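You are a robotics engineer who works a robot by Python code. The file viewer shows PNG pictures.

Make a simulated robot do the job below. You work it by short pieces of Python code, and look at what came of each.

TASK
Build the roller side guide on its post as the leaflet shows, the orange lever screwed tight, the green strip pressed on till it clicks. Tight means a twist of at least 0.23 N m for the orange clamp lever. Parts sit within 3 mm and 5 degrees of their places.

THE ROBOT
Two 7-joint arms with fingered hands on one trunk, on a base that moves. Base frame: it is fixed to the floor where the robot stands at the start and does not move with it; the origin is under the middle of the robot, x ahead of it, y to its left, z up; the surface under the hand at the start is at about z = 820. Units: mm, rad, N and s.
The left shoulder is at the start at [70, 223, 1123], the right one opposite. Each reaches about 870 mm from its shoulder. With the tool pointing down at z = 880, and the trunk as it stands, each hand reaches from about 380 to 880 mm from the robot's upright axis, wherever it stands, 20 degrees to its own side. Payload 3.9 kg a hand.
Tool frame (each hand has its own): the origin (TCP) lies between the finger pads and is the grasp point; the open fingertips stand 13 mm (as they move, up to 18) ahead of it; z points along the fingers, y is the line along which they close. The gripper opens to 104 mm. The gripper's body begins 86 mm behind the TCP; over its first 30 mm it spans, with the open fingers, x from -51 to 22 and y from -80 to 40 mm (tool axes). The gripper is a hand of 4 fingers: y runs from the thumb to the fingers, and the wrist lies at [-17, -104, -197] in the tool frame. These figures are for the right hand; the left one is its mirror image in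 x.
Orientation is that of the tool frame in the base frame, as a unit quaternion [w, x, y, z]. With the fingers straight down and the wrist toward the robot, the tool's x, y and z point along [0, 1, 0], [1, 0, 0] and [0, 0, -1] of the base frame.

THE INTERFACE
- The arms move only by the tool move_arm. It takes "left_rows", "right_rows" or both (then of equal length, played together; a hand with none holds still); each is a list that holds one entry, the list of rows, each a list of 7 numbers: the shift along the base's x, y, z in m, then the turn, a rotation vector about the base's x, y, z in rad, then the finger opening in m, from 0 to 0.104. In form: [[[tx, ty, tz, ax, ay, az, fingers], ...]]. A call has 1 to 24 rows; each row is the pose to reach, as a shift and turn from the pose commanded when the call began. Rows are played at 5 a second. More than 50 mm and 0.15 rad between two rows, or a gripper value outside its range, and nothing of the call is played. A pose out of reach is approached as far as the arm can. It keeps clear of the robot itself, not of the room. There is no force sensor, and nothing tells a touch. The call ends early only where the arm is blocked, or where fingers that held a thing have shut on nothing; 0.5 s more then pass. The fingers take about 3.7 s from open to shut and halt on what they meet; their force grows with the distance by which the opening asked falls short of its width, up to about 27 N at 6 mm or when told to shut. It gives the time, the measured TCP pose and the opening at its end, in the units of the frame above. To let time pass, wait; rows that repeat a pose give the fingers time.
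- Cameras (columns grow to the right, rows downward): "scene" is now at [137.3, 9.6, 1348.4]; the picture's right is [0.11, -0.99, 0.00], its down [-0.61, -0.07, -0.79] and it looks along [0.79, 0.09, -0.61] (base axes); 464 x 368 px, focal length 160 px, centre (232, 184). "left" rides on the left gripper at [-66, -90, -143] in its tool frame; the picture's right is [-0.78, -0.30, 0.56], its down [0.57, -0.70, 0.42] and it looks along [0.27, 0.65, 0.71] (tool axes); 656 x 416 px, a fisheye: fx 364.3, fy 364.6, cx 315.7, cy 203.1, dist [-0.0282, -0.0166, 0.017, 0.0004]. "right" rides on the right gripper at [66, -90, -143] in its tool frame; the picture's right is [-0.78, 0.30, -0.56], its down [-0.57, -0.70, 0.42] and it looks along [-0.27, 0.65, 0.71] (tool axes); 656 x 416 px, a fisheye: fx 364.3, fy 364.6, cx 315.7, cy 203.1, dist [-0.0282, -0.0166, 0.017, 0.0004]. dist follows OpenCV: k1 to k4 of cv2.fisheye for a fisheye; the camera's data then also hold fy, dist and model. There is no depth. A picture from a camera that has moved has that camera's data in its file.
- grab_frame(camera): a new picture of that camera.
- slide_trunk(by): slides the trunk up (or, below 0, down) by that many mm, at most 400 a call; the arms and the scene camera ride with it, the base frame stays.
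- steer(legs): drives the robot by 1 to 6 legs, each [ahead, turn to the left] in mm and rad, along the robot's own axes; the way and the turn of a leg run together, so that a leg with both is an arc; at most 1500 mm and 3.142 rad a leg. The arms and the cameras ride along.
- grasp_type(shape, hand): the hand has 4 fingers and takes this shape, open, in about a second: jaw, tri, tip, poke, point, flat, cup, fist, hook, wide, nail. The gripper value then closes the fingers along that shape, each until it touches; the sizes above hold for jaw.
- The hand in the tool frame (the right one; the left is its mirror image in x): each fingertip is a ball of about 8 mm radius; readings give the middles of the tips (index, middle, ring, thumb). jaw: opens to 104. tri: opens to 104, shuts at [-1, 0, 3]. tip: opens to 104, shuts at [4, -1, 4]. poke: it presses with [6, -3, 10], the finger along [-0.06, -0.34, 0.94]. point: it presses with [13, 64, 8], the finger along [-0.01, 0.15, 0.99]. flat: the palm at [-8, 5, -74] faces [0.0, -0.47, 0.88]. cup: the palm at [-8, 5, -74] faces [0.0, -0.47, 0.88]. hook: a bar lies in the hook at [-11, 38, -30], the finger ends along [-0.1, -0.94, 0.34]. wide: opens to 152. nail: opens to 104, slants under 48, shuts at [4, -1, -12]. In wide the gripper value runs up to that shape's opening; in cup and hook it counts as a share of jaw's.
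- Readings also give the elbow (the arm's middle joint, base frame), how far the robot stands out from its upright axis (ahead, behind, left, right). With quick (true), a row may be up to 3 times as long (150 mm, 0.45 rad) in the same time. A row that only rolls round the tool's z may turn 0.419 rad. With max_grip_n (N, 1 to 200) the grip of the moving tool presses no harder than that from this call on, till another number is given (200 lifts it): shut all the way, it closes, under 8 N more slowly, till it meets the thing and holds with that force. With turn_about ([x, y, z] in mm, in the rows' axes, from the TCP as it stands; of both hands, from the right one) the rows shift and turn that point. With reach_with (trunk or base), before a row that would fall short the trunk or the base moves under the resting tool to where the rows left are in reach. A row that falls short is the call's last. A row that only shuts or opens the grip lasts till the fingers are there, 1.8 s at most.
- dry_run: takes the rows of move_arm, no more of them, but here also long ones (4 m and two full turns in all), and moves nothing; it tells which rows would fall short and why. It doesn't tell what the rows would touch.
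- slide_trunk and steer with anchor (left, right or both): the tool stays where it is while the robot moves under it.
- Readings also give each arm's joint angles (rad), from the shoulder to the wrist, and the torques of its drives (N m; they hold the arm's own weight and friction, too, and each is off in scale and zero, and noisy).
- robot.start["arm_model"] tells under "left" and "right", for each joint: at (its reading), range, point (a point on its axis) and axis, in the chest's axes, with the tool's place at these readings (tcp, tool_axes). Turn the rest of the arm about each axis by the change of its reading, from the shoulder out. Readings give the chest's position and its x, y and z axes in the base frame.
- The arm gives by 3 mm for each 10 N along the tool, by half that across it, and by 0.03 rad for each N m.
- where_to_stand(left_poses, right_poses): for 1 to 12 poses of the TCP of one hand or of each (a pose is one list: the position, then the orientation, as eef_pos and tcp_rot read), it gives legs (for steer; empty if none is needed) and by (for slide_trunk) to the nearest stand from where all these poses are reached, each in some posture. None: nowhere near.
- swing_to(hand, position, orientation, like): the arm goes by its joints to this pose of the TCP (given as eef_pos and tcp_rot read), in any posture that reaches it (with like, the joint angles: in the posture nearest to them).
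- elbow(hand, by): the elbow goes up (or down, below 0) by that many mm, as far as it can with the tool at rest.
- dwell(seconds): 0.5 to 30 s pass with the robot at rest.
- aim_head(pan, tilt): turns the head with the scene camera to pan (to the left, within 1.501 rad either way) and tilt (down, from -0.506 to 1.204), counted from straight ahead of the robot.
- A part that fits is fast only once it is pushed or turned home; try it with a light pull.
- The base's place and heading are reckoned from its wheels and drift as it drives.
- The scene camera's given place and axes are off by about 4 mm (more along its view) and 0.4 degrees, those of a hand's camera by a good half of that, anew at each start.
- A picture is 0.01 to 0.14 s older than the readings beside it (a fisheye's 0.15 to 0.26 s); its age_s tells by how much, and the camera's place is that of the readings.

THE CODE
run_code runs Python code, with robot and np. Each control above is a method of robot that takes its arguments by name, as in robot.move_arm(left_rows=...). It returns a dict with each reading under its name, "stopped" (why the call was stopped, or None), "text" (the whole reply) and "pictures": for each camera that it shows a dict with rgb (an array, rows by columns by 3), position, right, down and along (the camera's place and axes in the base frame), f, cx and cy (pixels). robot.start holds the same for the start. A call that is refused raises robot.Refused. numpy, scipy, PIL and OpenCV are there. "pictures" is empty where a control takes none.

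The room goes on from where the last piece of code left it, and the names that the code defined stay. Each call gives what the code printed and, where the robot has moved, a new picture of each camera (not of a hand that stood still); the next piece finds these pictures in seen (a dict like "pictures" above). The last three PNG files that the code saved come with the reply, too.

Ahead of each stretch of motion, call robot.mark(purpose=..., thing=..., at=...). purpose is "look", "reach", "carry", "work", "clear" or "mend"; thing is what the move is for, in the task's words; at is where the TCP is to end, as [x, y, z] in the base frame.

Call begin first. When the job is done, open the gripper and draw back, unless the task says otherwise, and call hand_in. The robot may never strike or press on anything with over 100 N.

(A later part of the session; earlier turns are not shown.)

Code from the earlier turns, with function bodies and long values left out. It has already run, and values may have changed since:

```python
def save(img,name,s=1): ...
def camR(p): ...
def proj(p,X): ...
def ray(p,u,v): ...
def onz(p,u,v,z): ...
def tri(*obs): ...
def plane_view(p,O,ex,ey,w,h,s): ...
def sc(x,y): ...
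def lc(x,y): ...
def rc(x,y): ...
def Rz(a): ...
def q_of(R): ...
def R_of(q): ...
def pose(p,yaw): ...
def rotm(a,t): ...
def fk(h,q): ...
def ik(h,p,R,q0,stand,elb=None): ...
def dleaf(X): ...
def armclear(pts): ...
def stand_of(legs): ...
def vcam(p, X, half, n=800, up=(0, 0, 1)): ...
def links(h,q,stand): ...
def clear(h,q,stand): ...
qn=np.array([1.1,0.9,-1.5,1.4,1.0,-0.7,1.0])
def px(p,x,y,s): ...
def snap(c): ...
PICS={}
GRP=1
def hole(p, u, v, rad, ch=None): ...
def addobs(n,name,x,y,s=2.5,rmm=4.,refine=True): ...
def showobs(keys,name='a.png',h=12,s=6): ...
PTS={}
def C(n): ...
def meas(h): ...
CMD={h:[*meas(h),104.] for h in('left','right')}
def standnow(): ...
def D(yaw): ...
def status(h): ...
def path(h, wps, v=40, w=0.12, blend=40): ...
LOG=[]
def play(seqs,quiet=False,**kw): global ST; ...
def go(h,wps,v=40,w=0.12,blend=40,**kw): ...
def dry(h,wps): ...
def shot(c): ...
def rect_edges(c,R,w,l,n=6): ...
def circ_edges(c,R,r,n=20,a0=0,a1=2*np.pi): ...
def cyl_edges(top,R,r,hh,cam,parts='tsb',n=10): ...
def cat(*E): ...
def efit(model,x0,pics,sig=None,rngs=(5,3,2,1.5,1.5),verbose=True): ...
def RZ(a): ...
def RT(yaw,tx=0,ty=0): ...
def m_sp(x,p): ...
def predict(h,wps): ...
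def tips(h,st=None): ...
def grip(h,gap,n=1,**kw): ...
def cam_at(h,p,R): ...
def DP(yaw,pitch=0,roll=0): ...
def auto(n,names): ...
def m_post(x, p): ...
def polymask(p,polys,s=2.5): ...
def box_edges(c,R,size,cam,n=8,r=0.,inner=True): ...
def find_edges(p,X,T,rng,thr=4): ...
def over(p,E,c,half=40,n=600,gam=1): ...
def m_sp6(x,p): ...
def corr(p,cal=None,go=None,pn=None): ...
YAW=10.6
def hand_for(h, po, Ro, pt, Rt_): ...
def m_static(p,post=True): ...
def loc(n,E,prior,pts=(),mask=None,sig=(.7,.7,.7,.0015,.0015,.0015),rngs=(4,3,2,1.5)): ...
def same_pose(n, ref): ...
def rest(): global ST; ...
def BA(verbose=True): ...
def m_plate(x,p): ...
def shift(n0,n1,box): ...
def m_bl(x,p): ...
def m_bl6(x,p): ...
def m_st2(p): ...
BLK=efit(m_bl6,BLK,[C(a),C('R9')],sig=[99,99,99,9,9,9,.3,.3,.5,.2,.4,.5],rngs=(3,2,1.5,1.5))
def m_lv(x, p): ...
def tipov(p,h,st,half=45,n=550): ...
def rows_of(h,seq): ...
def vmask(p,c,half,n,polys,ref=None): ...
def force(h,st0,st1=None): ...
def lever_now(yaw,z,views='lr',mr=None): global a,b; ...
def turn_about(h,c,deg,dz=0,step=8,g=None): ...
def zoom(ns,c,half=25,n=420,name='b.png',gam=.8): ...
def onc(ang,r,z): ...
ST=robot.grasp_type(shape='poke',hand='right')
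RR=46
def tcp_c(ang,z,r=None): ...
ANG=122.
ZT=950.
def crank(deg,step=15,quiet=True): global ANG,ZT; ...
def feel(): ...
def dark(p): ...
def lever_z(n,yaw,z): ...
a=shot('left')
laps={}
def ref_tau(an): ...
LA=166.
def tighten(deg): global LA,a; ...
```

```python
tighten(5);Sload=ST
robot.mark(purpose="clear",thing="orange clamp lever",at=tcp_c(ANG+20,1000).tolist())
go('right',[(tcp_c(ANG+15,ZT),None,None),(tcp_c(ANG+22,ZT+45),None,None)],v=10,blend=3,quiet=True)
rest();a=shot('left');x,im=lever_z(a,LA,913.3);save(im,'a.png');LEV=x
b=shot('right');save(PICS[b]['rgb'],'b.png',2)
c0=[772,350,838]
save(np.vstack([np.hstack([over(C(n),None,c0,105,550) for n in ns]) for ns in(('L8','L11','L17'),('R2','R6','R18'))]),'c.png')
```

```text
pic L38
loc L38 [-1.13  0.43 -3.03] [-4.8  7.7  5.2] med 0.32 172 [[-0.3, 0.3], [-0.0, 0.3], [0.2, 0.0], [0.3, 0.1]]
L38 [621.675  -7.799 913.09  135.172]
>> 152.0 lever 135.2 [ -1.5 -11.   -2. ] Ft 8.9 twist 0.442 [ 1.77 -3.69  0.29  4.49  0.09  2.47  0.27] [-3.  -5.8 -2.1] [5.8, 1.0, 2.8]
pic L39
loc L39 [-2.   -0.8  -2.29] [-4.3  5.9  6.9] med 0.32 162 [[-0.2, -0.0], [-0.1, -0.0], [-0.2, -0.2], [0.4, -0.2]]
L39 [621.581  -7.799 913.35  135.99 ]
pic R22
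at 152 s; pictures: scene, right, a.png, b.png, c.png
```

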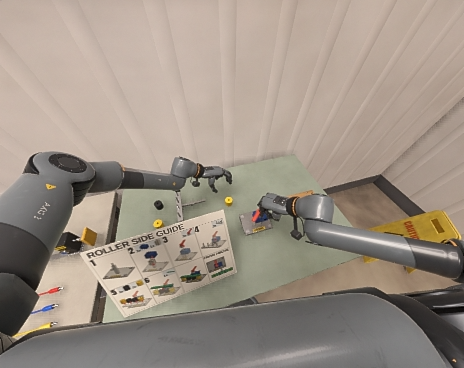

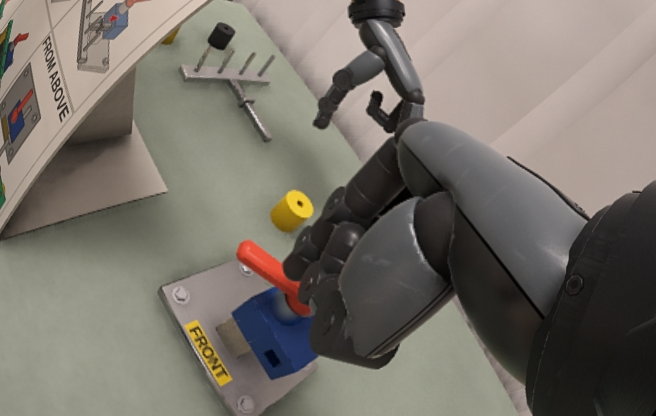

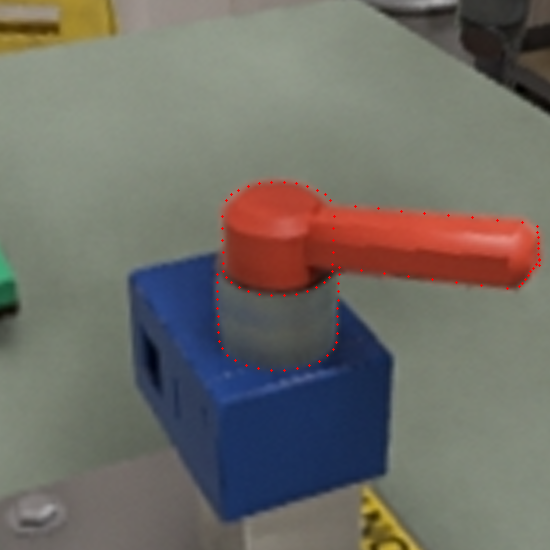

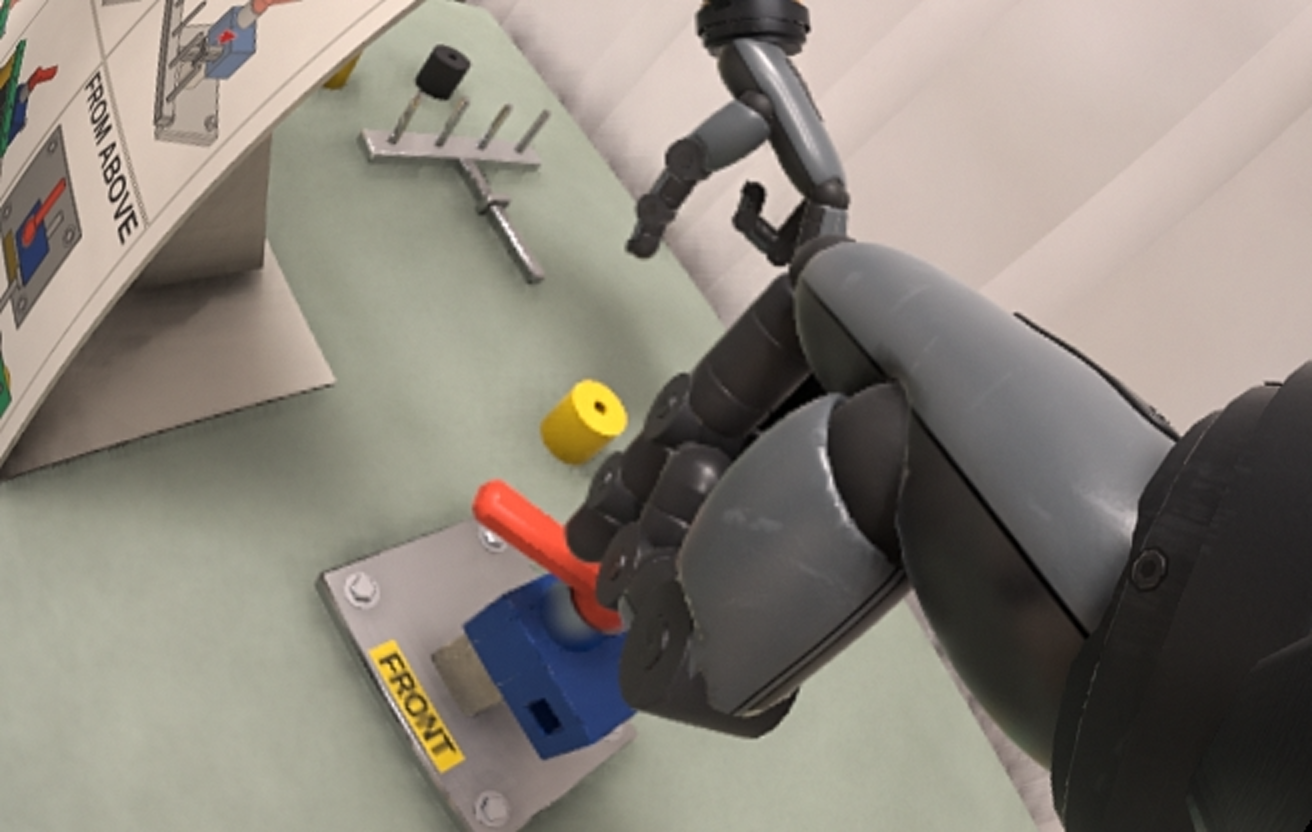

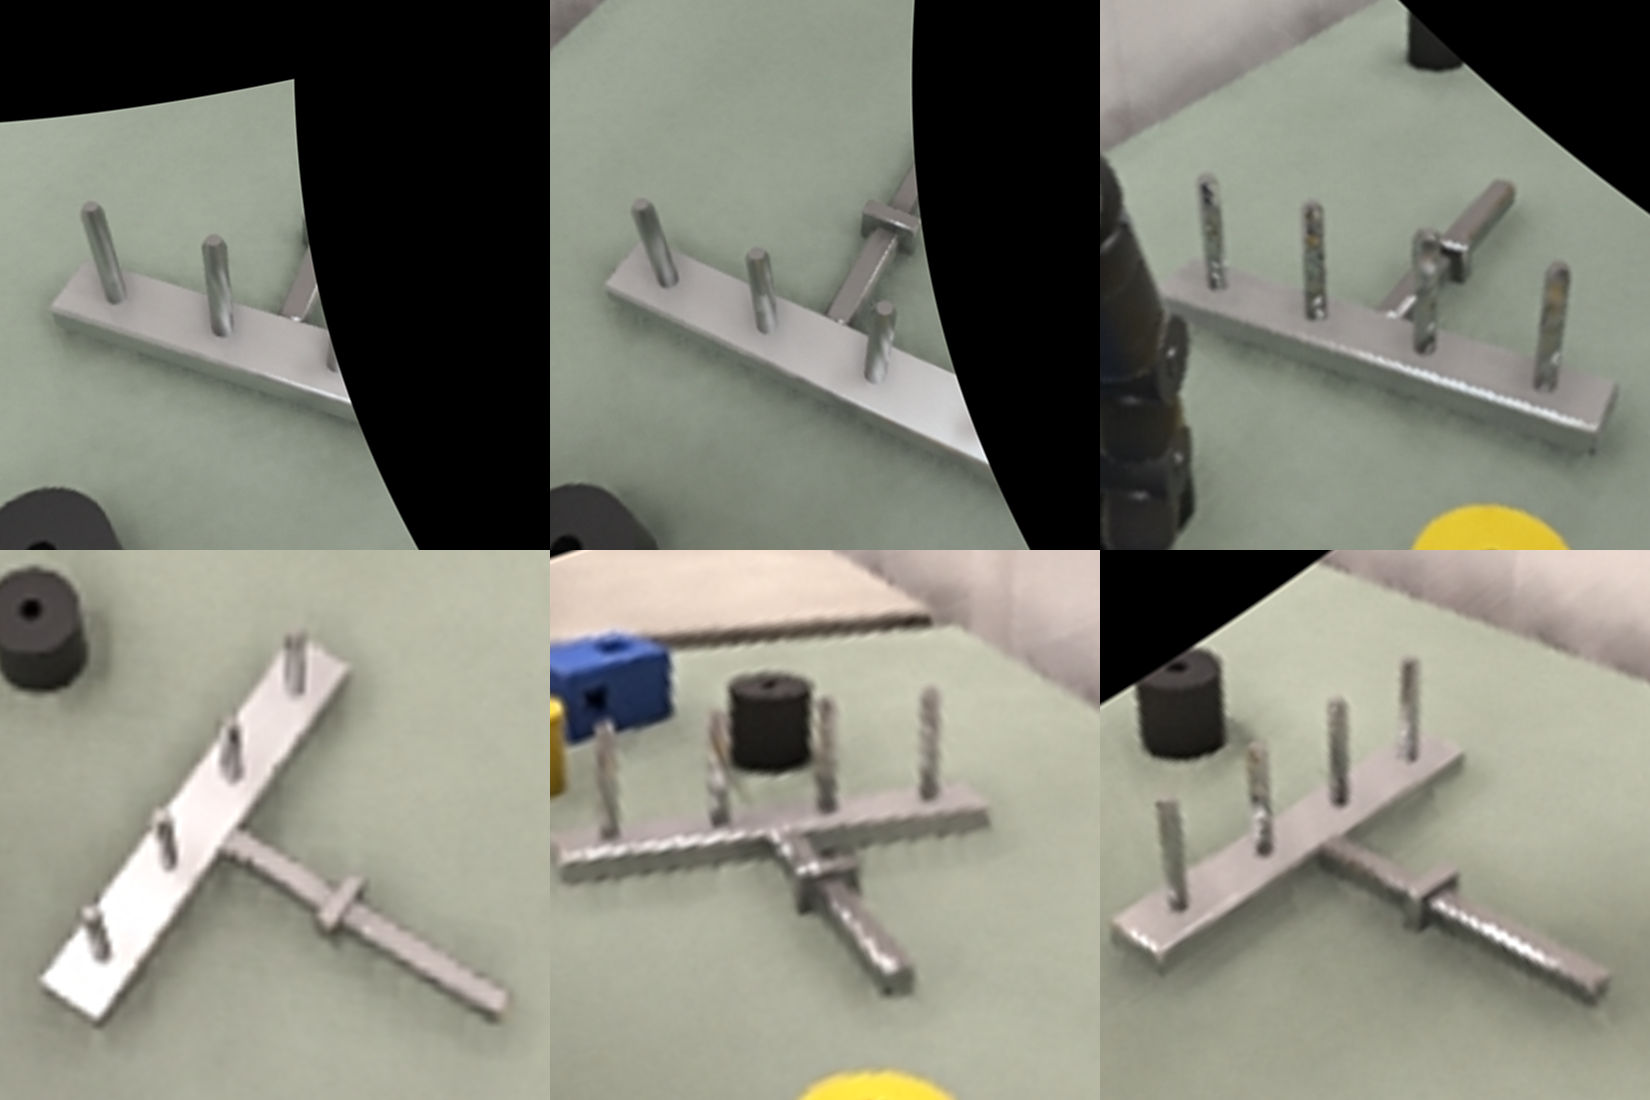

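```python
V={n:vcam(C(n),c0,105,550) for n in('L8','L11','L17','R2','R6','R18')}
print('p1 top',tri((V['L8'],91,206),(V['L11'],641-550,204),(V['L17'],1207-1100,177),(V['R6'],931-550,689-550),(V['R18'],1410-1100,660-550)))
print('p1 bot',tri((V['L8'],116,298),(V['L11'],668-550,281),(V['L17'],1217-1100,285),(V['R6'],930-550,797-550),(V['R18'],1408-1100,757-550)))
print('p4 top',tri((V['L17'],1558-1100,267),(V['R6'],605-550,724-550),(V['R18'],1166-1100,800-550),(V['R2'],91,912-550)))
print('p4 bot',tri((V['L17'],1545-1100,386),(V['R6'],611-550,836-550),(V['R18'],1179-1100,906-550),(V['R2'],103,954-550)))
print('tip',tri((V['L17'],1502-1100,188),(V['R6'],901-550,982-550),(V['R18'],1600-1100,988-550),(V['R2'],502,1003-550)))
print('collar top',tri((V['L11'],893-550,213),(V['L17'],1447-1100,240),(V['R6'],828-550,868-550),(V['R18'],1431-1100,886-550),(V['R2'],340,899-550)))
```

```text
p1 top (array([820.364, 386.168, 879.099]), [array([1.6, 2.3]), array([2.1, 2.4]), array([ 0.1, -0.5]), array([1.5, 0.2]), array([ 1.5, -3.3])])
p1 bot (array([820.469, 386.819, 832.644]), [array([ 0.4, -0.4]), array([0.3, 1.1]), array([0.2, 0.5]), array([-0.4,  1.2]), array([ 1. , -2.2])])
p4 top (array([690.959, 362.423, 878.193]), [array([1.1, 1.7]), array([0.2, 0.1]), array([ 2., -2.]), array([-1. ,  0.9])])
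p4 bot (array([690.95 , 362.047, 832.508]), [array([ 0.2, -0.9]), array([0.2, 2.1]), array([ 0.2, -1.9]), array([-1.1,  0.4])])
tip (array([781.546, 240.718, 826.52 ]), [array([0. , 3.1]), array([ 1.8, -2.6]), array([-0.3, -3.6]), array([1.7, 4.1])])
collar top (array([766.927, 310.237, 837.071]), [array([1.5, 4.1]), array([-2.1, -0.1]), array([-1.1,  0.4]), array([ 2.6, -5.3]), array([1.9, 3.7])])
at 152 s; pictures: none, as the robot has not moved
```

```python
def m_T(x,p,parts='bprc'):
    # origin: middle of the bar's top; x along the rod. bar w,l,h; rod w, depth of axis, tip; collar x, thick, w, h; pin r
    R=RT(*x[3:6]);o=x[:3];cam=p['position'];bw,bl,bh,rw,rz,tp,cx,ct,cw,ch,pr_=x[6:17];E=[]
    if 'b' in parts:E.append(box_edges(o+R@[0,0,-bh/2],R,[bw,bl,bh],cam,n=10,r=1.5,inner=False))
    if 'p' in parts:
        for y in(-66,-22,22,66):E.append(cyl_edges(o+R@[0,y,44],R,pr_,44,cam,'s',6));E.append(circ_edges(o+R@[0,y,46],R,pr_-1.2,3,*(np.arctan2(*(R.T@(o+R@[0,y,0]-cam))[1::-1])+np.array([-.6,.6]))))
    if 'r' in parts:
        for x0,x1,ends in((bw/2,cx-ct/2,0),(cx+ct/2,tp,1)):
            X,T=box_edges(o+R@[(x0+x1)/2,0,-rz],R,[x1-x0,rw,rw],cam,n=10,r=2.5,inner=False);al=abs(T@R[:,0])>.9
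            E.append((X,T*(al|(ends*((X-o)@R[:,0]>x1-4)>0)&(np.arange(len(X))%10>2)&(np.arange(len(X))%10<7))[:,None]))
    if 'c' in parts:E.append(box_edges(o+R@[cx,0,-bh+ch/2],R,[ct,cw,ch],cam,n=4,r=1,inner=False))
    return cat(*E)
ps=[C(n) for n in('L8','L9','L17','R2','R6','R18','L5','L2','R16')]
xt=efit(m_T,[755.7,374.4,832.6,-79.2,0,0,24,176,12,12,6,138,65,6,24,17,3.7],ps,sig=[9,9,9,9,.05,.05,1,3,1,.5,.5,3,2,1,2,2,.5],rngs=(4,3,2,1.5,1.5))
save(np.vstack([np.hstack([over(p,m_T(xt,p),c0,105,550) for p in pp]) for pp in(ps[:3],ps[3:6])]),'c.png')
gT=xt[:3]+RZ(xt[3])@[36,0,0];gT[2]=834;print(gT)
qc=np.array(ST['right_joint angles'])
for hd in(15,25,35):
  for dz in(0,-40):
    s=standnow()+[0,0,dz,hd];o=[]
    for p,y in((gT,10.8),([490,-60,902],100.6),([575,-45,902],100.6),([918,99,852],20)):
        q2,e,pts=ik('right',p,D(y),qn,s,elb=s[2]-40);o.append((round(e,1),int(pts[3][2]-s[2]),clear('right',q2,s).tolist(),q2.round(2).tolist()))
    print(hd,dz);[print('   ',k) for k in o]
```

```text
fit [756.14 374.67 833.8  -79.28   0.01  -0.17  24.66 171.88  13.4    8.92   5.47 138.28  66.87  -0.77  24.2   17.28   3.8 ] sd [0.05 0.07 0.12 0.06 0.05 0.06 0.2  0.2  0.2  0.12 0.22 0.24 0.2  0.37 0.29 0.37 0.04] med px 0.42 n 1073
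[762.833 339.302 834.   ]
15 0
    (np.float64(0.0), -46, [135.0, 70.0, 119.0, 181.0], [1.5, 0.09, -2.52, 1.14, 0.82, -0.56, 2.36])
    (np.float64(0.0), -39, [437.0, 275.0, 219.0, 309.0], [-0.65, 1.4, -0.14, 2.28, 1.68, -0.77, -1.33])
    (np.float64(0.0), -39, [426.0, 254.0, 214.0, 285.0], [-0.07, 1.49, -0.58, 2.08, 1.88, -0.76, -1.34])
    (np.float64(0.1), -71, [251.0, 234.0, 274.0, 258.0], [1.23, 0.64, -2.3, 0.88, 0.37, -0.05, 2.03])
15 -40
    (np.float64(0.0), -40, [115.0, 65.0, 116.0, 181.0], [1.45, 0.29, -2.21, 1.29, 0.73, -0.74, 2.13])
    (np.float64(0.0), -40, [416.0, 276.0, 219.0, 309.0], [-0.8, 1.32, 0.11, 2.36, 1.67, -0.91, -1.29])
    (np.float64(0.0), -39, [406.0, 255.0, 214.0, 285.0], [-0.29, 1.47, -0.26, 2.16, 1.84, -0.88, -1.27])
    (np.float64(0.0), -41, [255.0, 225.0, 251.0, 258.0], [1.28, 0.78, -2.13, 1.12, 0.7, -0.21, 1.57])
25 0
    (np.float64(0.0), -40, [149.0, 84.0, 120.0, 181.0], [1.43, 0.4, -2.39, 1.35, 0.62, -0.69, 2.41])
    (np.float64(0.0), -40, [413.0, 273.0, 219.0, 309.0], [-1.03, 1.15, 0.17, 2.3, 1.64, -0.84, -1.42])
    (np.float64(0.0), -40, [407.0, 253.0, 214.0, 285.0], [-0.69, 1.38, -0.01, 2.12, 1.84, -0.8, -1.39])
    (np.float64(0.1), -53, [278.0, 262.0, 278.0, 258.0], [1.15, 0.94, -2.19, 1.02, -0.15, -0.07, 2.46])
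25 -40
    (np.float64(0.0), -40, [129.0, 78.0, 117.0, 181.0], [1.36, 0.58, -2.13, 1.48, 0.58, -0.85, 2.19])
    (np.float64(0.1), 82, [364.0, 267.0, 219.0, 309.0], [1.5, 2.24, -2.52, 2.4, 2.1, -0.51, -1.68])
    (np.float64(0.1), 83, [366.0, 252.0, 214.0, 285.0], [1.66, 1.96, -2.52, 2.17, 2.42, -0.52, -1.75])
    (np.float64(0.0), -40, [271.0, 234.0, 252.0, 258.0], [1.09, 1.1, -1.9, 1.3, 0.52, -0.29, 1.59])
35 0
    (np.float64(0.0), -40, [160.0, 94.0, 120.0, 181.0], [1.33, 0.69, -2.29, 1.51, 0.47, -0.8, 2.44])
    (np.float64(0.3), 91, [361.0, 319.0, 219.0, 309.0], [0.9, 2.03, -2.52, 2.24, 0.47, 0.39, -0.2])
    (np.float64(0.2), 77, [362.0, 311.0, 214.0, 285.0], [1.09, 1.95, -2.52, 2.04, 0.25, 0.47, 0.21])
    (np.float64(0.0), -44, [288.0, 267.0, 278.0, 258.0], [0.97, 1.22, -2.0, 1.17, -0.22, -0.13, 2.43])
35 -40
    (np.float64(0.0), -40, [141.0, 88.0, 117.0, 181.0], [1.25, 0.85, -2.06, 1.64, 0.46, -0.92, 2.23])
    (np.float64(0.2), 93, [335.0, 265.0, 219.0, 309.0], [1.38, 2.48, -2.52, 2.38, 2.2, -0.57, -1.86])
    (np.float64(0.2), 75, [338.0, 252.0, 214.0, 285.0], [1.58, 2.3, -2.52, 2.2, 2.3, -0.61, -1.76])
    (np.float64(0.0), -40, [277.0, 237.0, 252.0, 258.0], [0.78, 1.35, -1.6, 1.43, 0.42, -0.32, 1.59])
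at 152 s; pictures: c.png
```

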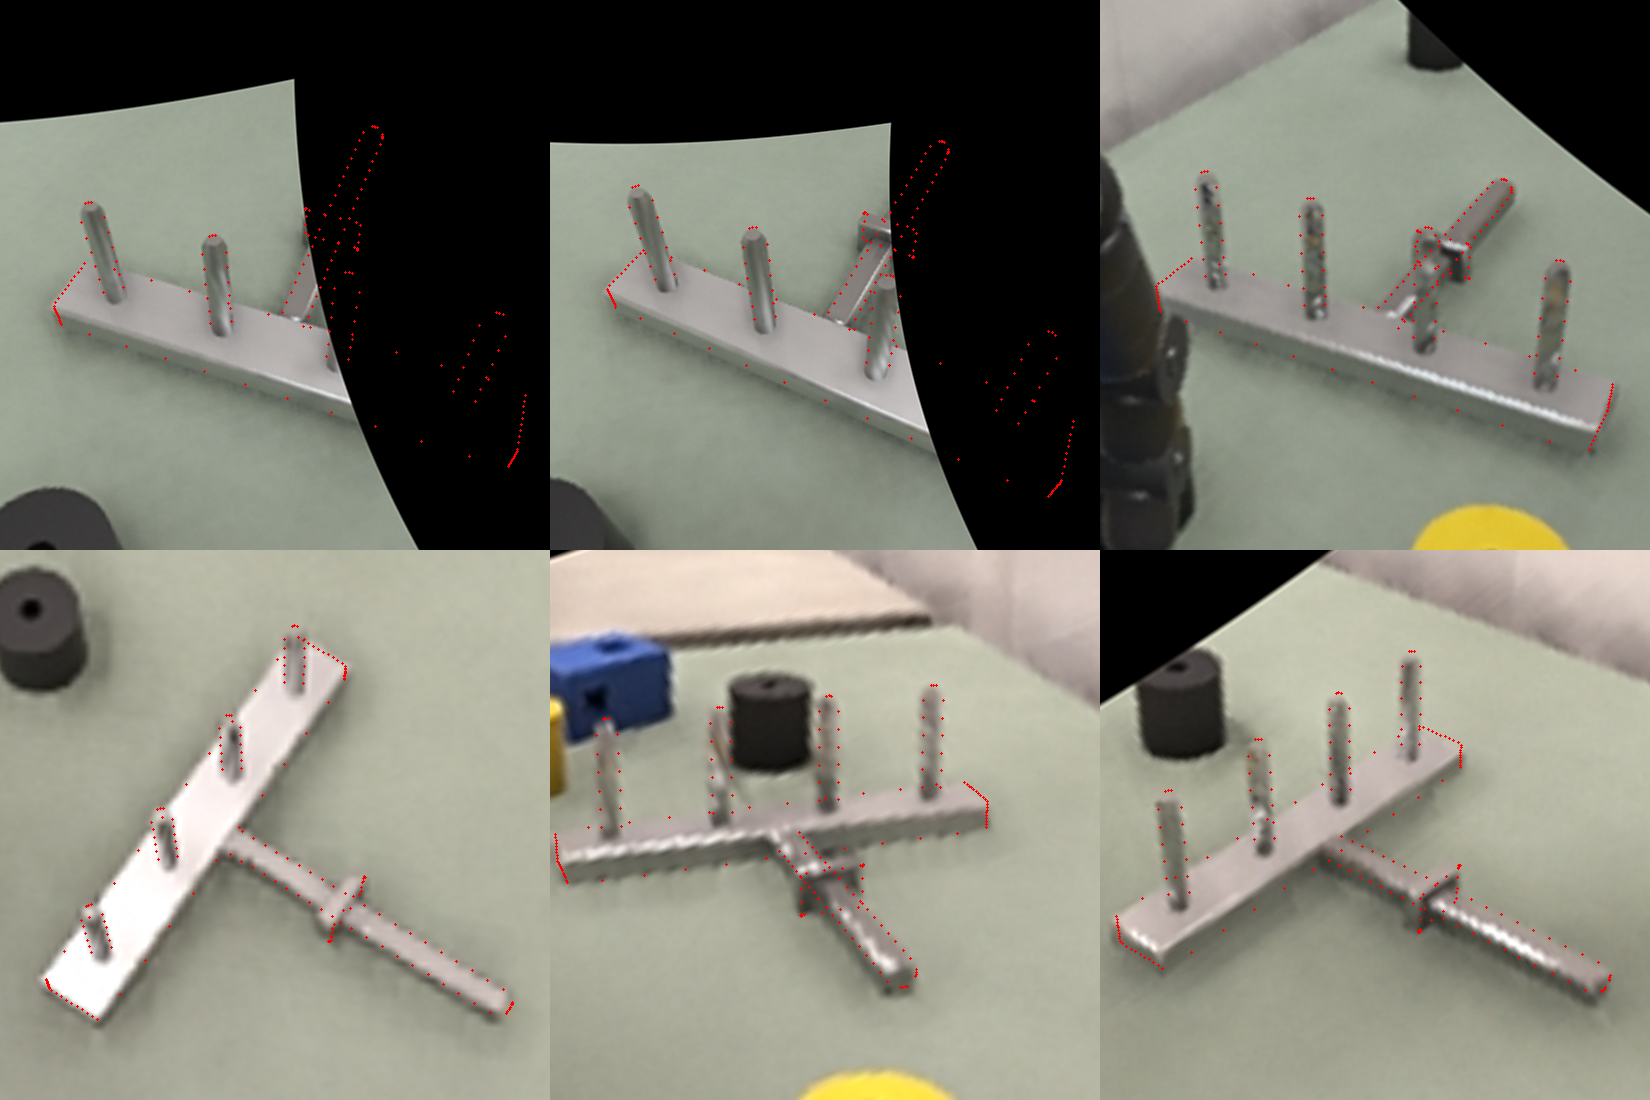

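```python
def sim(h,q,stand,p0,R0_,wps,show=True):
    keep=CMD[h];CMD[h]=[np.array(p0,float),R0_,60.];s=path(h,wps);CMD[h]=keep
    mn=np.full(4,999.);me=0
    for p,R,g in s:
        q,e,pts=ik(h,p,R,q,stand);c=clear(h,q,stand);mn=np.minimum(mn,c);me=max(me,e)
    if show:print('sim',h,'min',mn,'end',c,'q',q.round(2),'elbow',pts[3].round(),'err %.1f'%me)
    return q
def turned(p,R,deg):
    c=standnow()[:3]*[1,1,0];return c+Rz(deg).apply(np.array(p,float)-c),Rz(deg)*R
HD=26
s0=standnow();s1=s0+[0,0,0,HD]
Lp=([780,550,950],DP(-55,12,-14));Lq=turned(*Lp,-HD);print(Lq[0])
Rp=([800,290,1000],D(30));Rq=turned(*Rp,-HD);print(Rq[0])
ql=sim('left',np.array(ST['left_joint angles']),s0,*CMD['left'][:2],[(*Lq,None)])
qr=sim('right',np.array(ST['right_joint angles']),s0,*CMD['right'][:2],[(*Rq,None)])
for d in(0,7,14,20,26): print(d,clear('left',ql,s0+[0,0,0,d]),clear('right',qr,s0+[0,0,0,d]))
gT=xt[:3]+RZ(xt[3])@[33,0,0];gT[2]=834
for el in(None,1350,1390):
    q=qr if el is None else ik('right',*Rp,qr,s1,elb=el)[0]
    q=sim('right',q,s1,*Rp,[(gT+[0,0,75],D(10.7),None),(gT,None,None)])
Rp2=([800,260,990],D(50));q=sim('right',q,s1,gT,D(10.7),[(gT+[0,0,60],None,None),(*Rp2,None)])
for d in(20,14,7,0): print(d,clear('right',q,s0+[0,0,0,d]))
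Rq2=turned(*Rp2,-HD);print(Rq2[0])
HOLE=BLK[:3]+RT(*BLK[3:6])@[-21.8,-27.7,18.2];print(HOLE)
pre=HOLE+RZ(YAW)@[-(138-33)-12,0,6]
q=sim('right',q,s0,*Rq2,[([650,-150,1010],D(80),None),(pre+[0,-10,70],D(100.6),None),(pre,None,None)]);print(pre)
q=sim('right',q,s0,pre,D(100.6),[(pre+RZ(YAW)@[70,0,0],None,None)])
```

```text
[888.234 242.614 950.   ]
[ 792.234    0.16  1000.   ]
sim left min [153. 166. 212. 156.] end [166. 182. 310. 247.] q [ 1.25  0.33 -2.52  0.3   0.63  1.11  1.31] elbow [ 525.  405. 1253.] err 52.6
sim right min [337. 178. 178. 136.] end [337. 179. 179. 167.] q [ 0.6   0.82 -0.87  1.78  0.47 -1.12  0.94] elbow [ 413. -239. 1193.] err 0.0
0 [166. 182. 310. 247.] [337. 179. 179. 167.]
7 [159. 169. 297. 238.] [291. 147. 147. 151.]
14 [150. 153. 270. 220.] [245. 130. 132. 156.]
20 [141. 137. 240. 198.] [206. 120. 135. 163.]
26 [139. 128. 218. 169.] [171. 114. 141. 164.]
sim right min [ 53.  17.  87. 149.] end [ 53.  20. 115. 181.] q [ 0.56  0.4  -1.07  1.24  0.04 -1.05  1.45] elbow [ 521.    4. 1128.] err 0.0
sim right min [ 99.  59.  86. 149.] end [ 99.  59. 115. 181.] q [ 1.02  0.57 -1.78  1.33  0.4  -0.93  1.95] elbow [ 601.   24. 1227.] err 0.0
sim right min [117.  71.  88. 149.] end [117.  71. 116. 181.] q [ 1.17  0.55 -1.99  1.34  0.48 -0.87  2.11] elbow [ 612.   45. 1258.] err 0.0
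sim right min [132.  75.  91. 137.] end [307. 158. 158. 148.] q [ 1.55  1.12 -2.2   1.77  0.47 -0.27  1.51] elbow [ 622.  -73. 1407.] err 0.0
20 [330. 167. 167. 140.]
14 [359. 189. 189. 138.]
7 [396. 226. 226. 155.]
0 [435. 268. 262. 188.]
[779.083 -26.804 990.   ]
[605.728 -39.121 895.728]
sim right min [444. 279. 219. 195.] end [467. 348. 219. 309.] q [ 1.32  1.39 -2.38  1.96 -0.32  0.4   0.81] elbow [ 400. -310. 1383.] err 0.0
[490.724 -60.643 901.728]
sim right min [466. 335. 213. 288.] end [466. 335. 213. 288.] q [ 1.36  1.24 -2.32  1.77 -0.23  0.5   0.86] elbow [ 438. -285. 1374.] err 0.0
at 152 s; pictures: none, as the robot has not moved
```

```python
for Lp in [([740,560,980],DP(-40,5,-8)),([730,540,990],DP(-40,8,-8)),([730,580,980],DP(-45,5,-8))]:
    Lq=turned(*Lp,-HD);print(Lq[0])
    ql=sim('left',np.array(ST['left_joint angles']),s0,*CMD['left'][:2],[(*Lq,None)])
    print([clear('left',ql,s0+[0,0,0,d]).tolist() for d in(7,14,20,26)],proj(cam_at('left',*Lp),gT),cam_at('left',*Lp)['position'])
Rp=([800,300,930],D(25));Rq=turned(*Rp,-HD);print(Rq[0])
qr=sim('right',np.array(ST['right_joint angles']),s0,*CMD['right'][:2],[([700,-30,1000],D(25),None),(*Rq,None)])
print([clear('right',qr,s0+[0,0,0,d]).tolist() for d in(7,14,20,26)])
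for el in(1300,1340,1370):
    q,e,pts=ik('right',*Rq,qr,s0,elb=el);print(q,e,pts[3],[clear('right',q,s0+[0,0,0,d]).tolist() for d in(7,14,20,26)])
    q=sim('right',q,s1,*Rp,[(gT+[0,-8,60],D(10.7),None),(gT,None,None)])
```

```text
[856.666 269.137 980.   ]
sim left min [195. 172. 202. 149.] end [228. 232. 313. 248.] q [ 1.41  0.53 -2.37  0.68  0.4   0.88  1.47] elbow [ 538.  443. 1318.] err 0.0
[[217.0, 216.0, 295.0, 240.0], [203.0, 196.0, 266.0, 222.0], [194.0, 178.0, 237.0, 199.0], [199.0, 173.0, 218.0, 171.0]] [461.85  146.362] [ 630.209  590.412 1124.332]
[838.911 255.545 990.   ]
sim left min [194. 171. 199. 146.] end [241. 236. 288. 228.] q [ 1.46  0.65 -2.28  0.93  0.38  0.75  1.4 ] elbow [ 535.  467. 1343.] err 0.0
[[228.0, 218.0, 270.0, 219.0], [214.0, 196.0, 243.0, 202.0], [208.0, 176.0, 213.0, 181.0], [218.0, 168.0, 193.0, 154.0]] [455.281 174.103] [ 614.531  575.176 1128.71 ]
[856.446 291.497 980.   ]
sim left min [195. 174. 204. 150.] end [206. 219. 324. 262.] q [ 1.34  0.47 -2.43  0.46  0.42  1.07  1.43] elbow [ 534.  435. 1290.] err 0.0
[[197.0, 204.0, 310.0, 250.0], [187.0, 186.0, 278.0, 228.0], [178.0, 171.0, 251.0, 203.0], [184.0, 171.0, 236.0, 174.0]] [441.13  133.159] [ 623.277  619.865 1124.332]
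[796.617   9.148 930.   ]
sim right min [306. 147. 147. 138.] end [306. 147. 147. 156.] q [ 0.57  0.69 -0.94  1.59  0.31 -1.04  1.07] elbow [ 412. -211. 1166.] err 0.0
[[259.0, 113.0, 113.0, 146.0], [211.0, 91.0, 100.0, 154.0], [171.0, 77.0, 108.0, 160.0], [132.0, 69.0, 114.0, 160.0]]
[ 1.14   0.92  -1.74   1.64   0.477 -0.779  1.645] 0.0008429986652237801 [ 484.039 -227.957 1299.59 ] [[306.0, 134.0, 134.0, 146.0], [265.0, 108.0, 108.0, 154.0], [233.0, 103.0, 105.0, 160.0], [206.0, 108.0, 114.0, 160.0]]
sim right min [ 96.  58.  90. 154.] end [ 96.  58. 115. 181.] q [ 1.    0.57 -1.75  1.33  0.39 -0.94  1.93] elbow [ 599.   22. 1223.] err 0.0
[ 1.34   0.891 -2.008  1.638  0.481 -0.682  1.848] 0.0013198621459805748 [ 503.609 -210.126 1339.412] [[313.0, 145.0, 145.0, 146.0], [275.0, 117.0, 117.0, 154.0], [247.0, 110.0, 110.0, 160.0], [225.0, 116.0, 119.0, 160.0]]
sim right min [116.  71.  92. 154.] end [116.  71. 116. 181.] q [ 1.16  0.55 -1.98  1.34  0.48 -0.87  2.1 ] elbow [ 612.   44. 1257.] err 0.0
[ 1.492  0.832 -2.22   1.629  0.46  -0.597  2.038] 0.0019143693332329367 [ 517.557 -187.906 1369.213] [[317.0, 156.0, 156.0, 146.0], [282.0, 126.0, 126.0, 154.0], [257.0, 117.0, 117.0, 160.0], [239.0, 123.0, 124.0, 160.0]]
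sim right min [132.  79.  95. 154.] end [132.  79. 118. 181.] q [ 1.29  0.5  -2.17  1.35  0.55 -0.8   2.24] elbow [ 616.   68. 1283.] err 0.0
at 152 s; pictures: none, as the robot has not moved
```

```python
Lp=([730,540,990],DP(-40,8,-8));Lq=turned(*Lp,-HD)
robot.mark(purpose="reach",thing="pin arm (roller carrier)",at=gT.tolist())
ST=robot.grasp_type(shape='tri',hand='right')
play({'left':path('left',[(*Lq,60)],v=22),'right':path('right',[([720,-30,1005],D(20),60),(*Rq,36)],v=30)})
ST=robot.elbow(hand='right',by=float(1370-ST['right_elbow'][2]));status('right')
qr=np.array(ST['right_joint angles']);ql=np.array(ST['left_joint angles']);s0=standnow()
cl=np.array([[clear('right',qr,s0+[0,0,0,d]),clear('left',ql,s0+[0,0,0,d])] for d in(7,14,20,26)]);print(cl.min(0))
def steer_turn(deg):
    global ST,GRP
    s_=standnow();ST=robot.steer(legs=[[0,float(np.radians(deg))]]);s2=standnow();M=Rz(s2[3]-s_[3])
    for h in CMD: CMD[h]=[s2[:3]+M.apply(CMD[h][0]-s_[:3]),M*CMD[h][1],CMD[h][2]]
    GRP+=1;print(ST['robot x, y, heading'],ST['stopped'])
if cl.min()>90:
    steer_turn(HD);rest();status('right');status('left');a=shot('left');b=shot('right')
    save(PICS[a]['rgb'],'a.png',2);save(PICS[b]['rgb'],'b.png',2)
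```

```text
left t 155.3 stopped None pos [837.9 255.6 990.1] ypr [-66.12  -8.    -8.27] err [-1.   0.1  0.1] [-0.11  0.24 -0.16] gap 61.2
   tips [[-9.4, 38.2, 4.0], [11.7, 38.3, 3.8], [30.5, -7.7, -53.8], [0.4, -39.0, 2.8]]
   q [ 1.426  0.656 -2.213  0.899  0.281  0.764  1.445] tau [20.51, 5.84, 5.96, -4.88, 0.93, 0.54, 0.15] elbow [531.5, 473.2, 1335.0] chest [ 168.7  162.  1350.9   -0. ] clear [237. 233. 292. 229.]
right t 155.3 stopped None pos [798.    8.  928.2] ypr [-0.97  0.24  0.08] err [ 1.4 -1.1 -1.8] [0.08 0.24 0.03] gap 37.0
   tips [[9.5, 24.9, 2.9], [-11.2, 24.6, 4.7], [-29.4, -7.1, -53.7], [-0.6, -28.2, 2.9]]
   q [ 0.564  0.691 -0.937  1.592  0.314 -1.038  1.059] tau [15.61, 4.26, 7.44, 6.39, -1.3, 0.57, -0.12] elbow [412.7, -209.6, 1163.3] chest [ 168.7  162.  1350.9   -0. ] clear [305. 148. 148. 157.]
right t 157.3 stopped None pos [798.1   7.5 928.5] ypr [-0.97  0.08 -0.08] err [ 1.5 -1.6 -1.5] [-0.08  0.08  0.03] gap 36.6
   tips [[9.5, 24.9, 2.9], [-11.1, 25.8, 4.6], [-29.4, -7.1, -53.7], [-0.5, -27.1, 2.0]]
   q [ 1.494  0.836 -2.224  1.632  0.459 -0.593  2.04 ] tau [16.78, 4.85, 6.22, -1.6, -0.53, -0.29, -0.08] elbow [517.2, -188.9, 1368.9] chest [ 167.6  162.4 1350.4   -0. ] clear [357. 198. 197. 156.]
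[[239. 116. 116. 145.]
 [203. 169. 196. 154.]]
[168.7, 161.9, 0.46] None
right t 160.0 stopped None pos [799.7 305.2 929. ] ypr [25.58  0.16  0.04] err [ 1.2 -0.9 -1. ] [-0.04  0.16  0.1 ] gap 36.6
   tips [[9.5, 24.9, 2.9], [-11.1, 25.8, 4.6], [-29.4, -7.1, -53.7], [-0.5, -27.1, 2.0]]
   q [ 1.491  0.834 -2.22   1.628  0.463 -0.593  2.033] tau [17.26, 4.35, 5.67, -1.81, -0.57, -0.4, -0.07] elbow [636.5, 3.5, 1368.1] chest [ 167.4  162.2 1350.4   26.5] clear [237. 123. 125. 159.]
left t 160.0 stopped None pos [725.2 546.2 988.2] ypr [-39.33  -8.1   -8.16] err [-1.3  0.7 -1.8] [-0.19  0.02  0.17] gap 61.2
   tips [[-9.4, 38.2, 4.0], [11.7, 38.3, 3.8], [30.5, -7.7, -53.8], [0.4, -39.0, 2.8]]
   q [ 1.424  0.665 -2.201  0.911  0.271  0.752  1.447] tau [20.91, 6.48, 6.3, -4.99, 0.9, 0.49, 0.12] elbow [352.4, 603.3, 1335.8] chest [ 167.4  162.2 1350.4   26.5] clear [216. 168. 194. 150.]
pic L40
pic R23
at 160 s; pictures: scene, right, left, a.png, b.png
```

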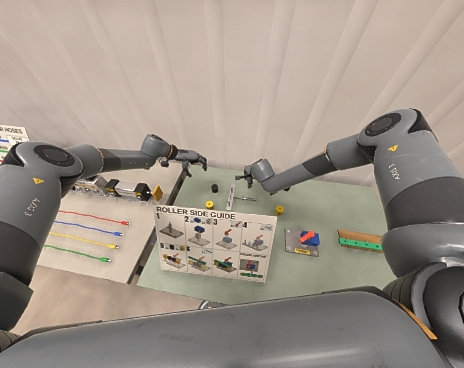

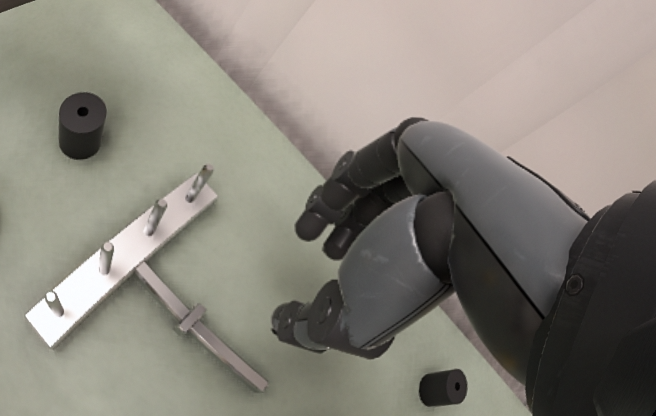

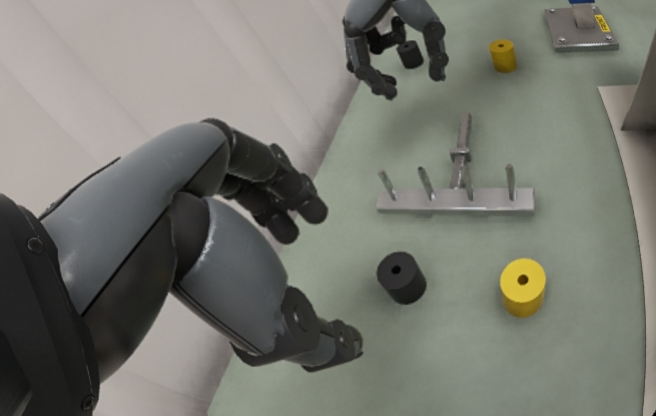

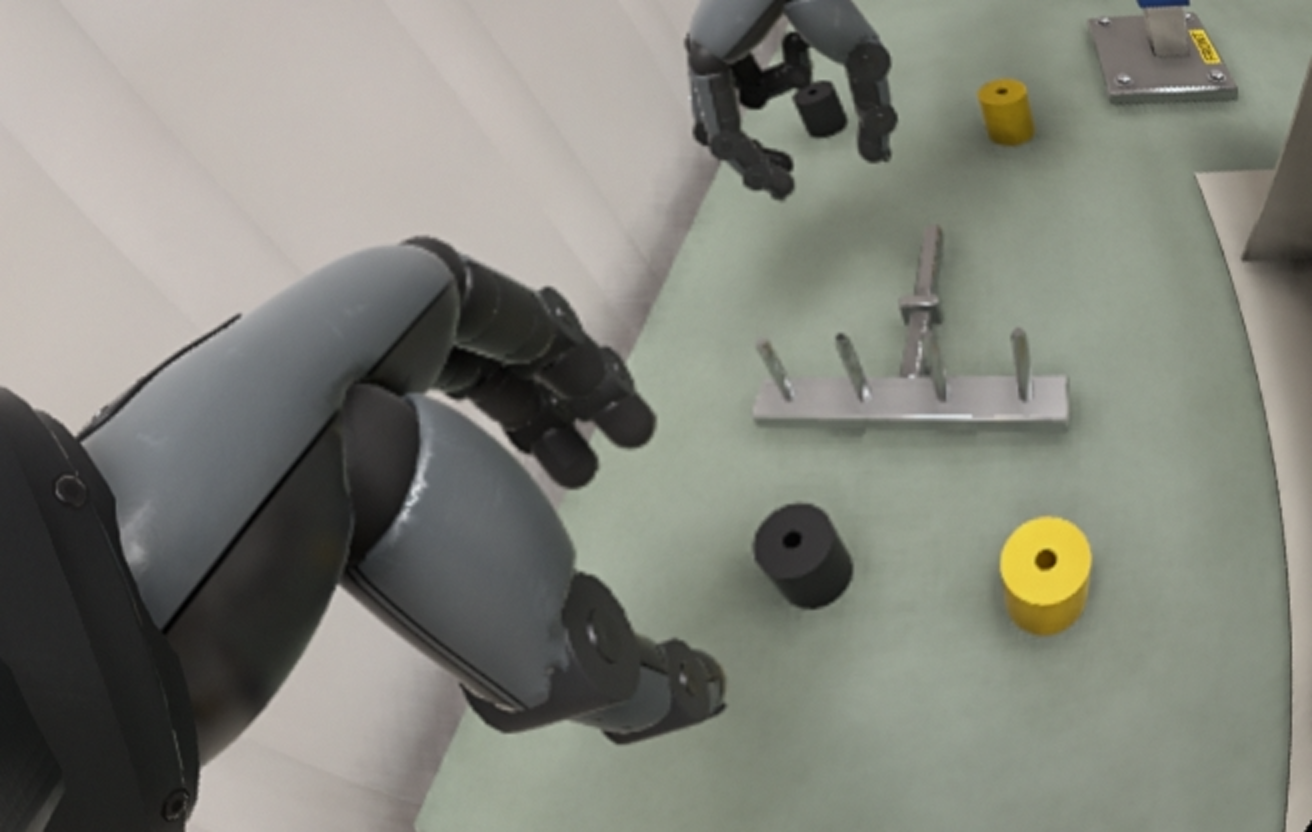

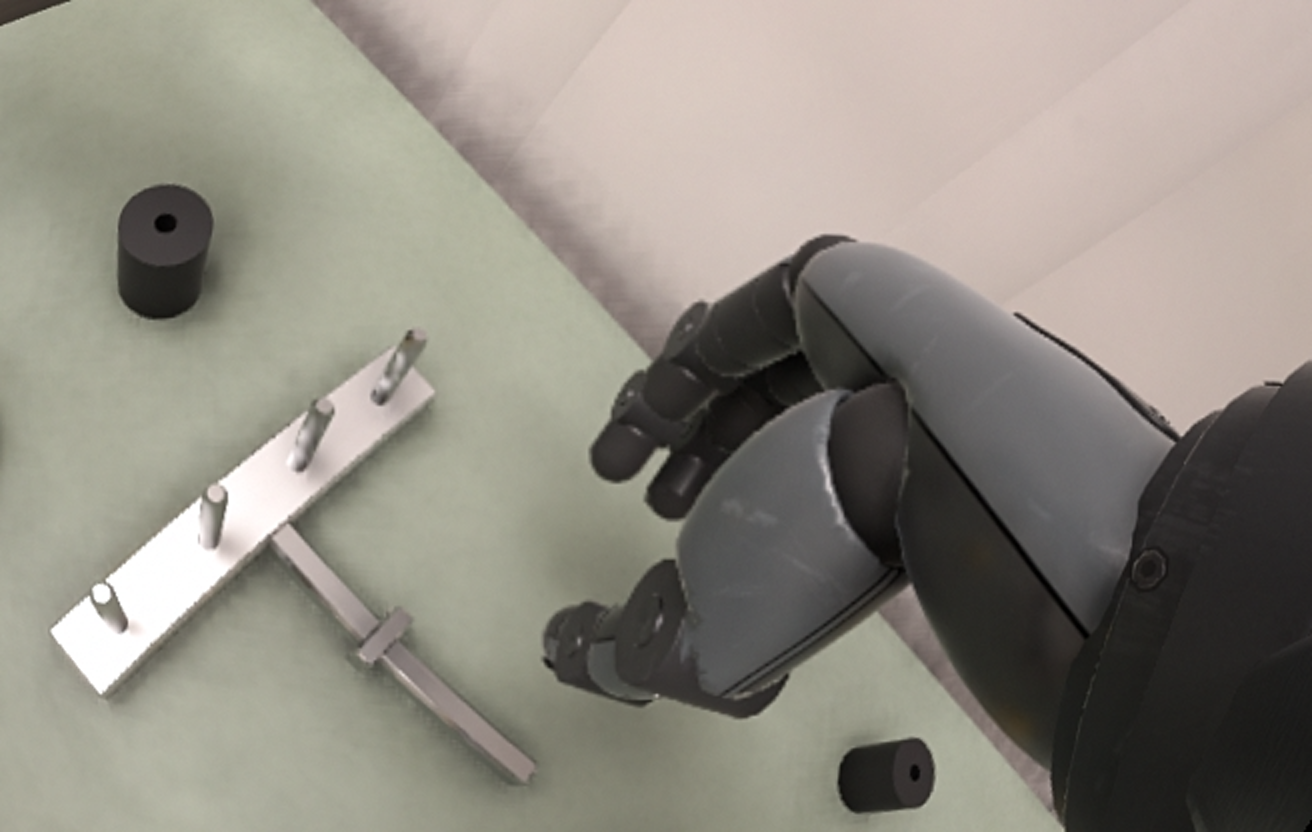

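```python
for n,ks in((a,['b2','y2','y1','b1']),(b,['b2','b1'])):
    for k in ks:
        u=proj(C(n),PTS[k]);uv=hole(PICS[n],*u,max(2.,4*364/np.linalg.norm(PTS[k]-PICS[n]['position'])));print(n,k,(np.array(uv)-u).round(1),(onz(C(n),*uv,PTS[k][2])-PTS[k]).round(1))
print(tri((C(a),*hole(PICS[a],396,269.5,5)),(C(b),*hole(PICS[b],82.5,111,5))),PTS['b2'])
ps=[C(b),C(a)]
xt2=efit(m_T,[756.1,374.7,833,-79.2,0,0,24,172,12,12,6,138,65,8,24,17,3.8],ps,sig=[9,9,9,9,.05,.05,.3,2,.3,.3,.3,3,2,.5,1,1,.2],rngs=(5,3,2,1.5,1.5))
save(np.hstack([over(ps[0],m_T(xt2,ps[0]),[768,320,830],85,820),over(ps[0],None,[768,320,830],45,820)]),'a.png')
save(np.hstack([over(ps[1],m_T(xt2,ps[1]),[768,330,830],95,820),over(C('L9'),None,[763,335,830],40,820)]),'b.png')
save(tipov(C(a),'right',ST,50,800),'c.png')
```

```text
L40 b2 [0.9 7.3] [-4.4  6.4  0. ]
L40 y2 [2.6 6.8] [-4.   5.2  0. ]
L40 y1 [-1.   1.8] [0.6 5.4 0. ]
L40 b1 [-2.1  2.2] [1.3 7.  0. ]
R23 b2 [-8.8 -5.4] [-4.8  7.2  0. ]
R23 b1 [-3.  -4.9] [0.4 7.6 0. ]
(array([761.468, 482.716, 857.637]), [array([0.1, 0. ]), array([ 0.1, -0.1])]) [766.417 475.989 856.869]
fit [756.99 375.23 827.01 -78.69  -0.01   0.01  23.65 177.07  12.03   7.71   5.85 142.41  65.5    6.55  23.35  16.94   3.67] sd [0.08 0.08 0.21 0.06 0.05 0.05 0.19 0.25 0.28 0.12 0.24 0.25 0.2  0.35 0.32 0.55 0.07] med px 0.31 n 268
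at 160 s; pictures: a.png, b.png, c.png
```

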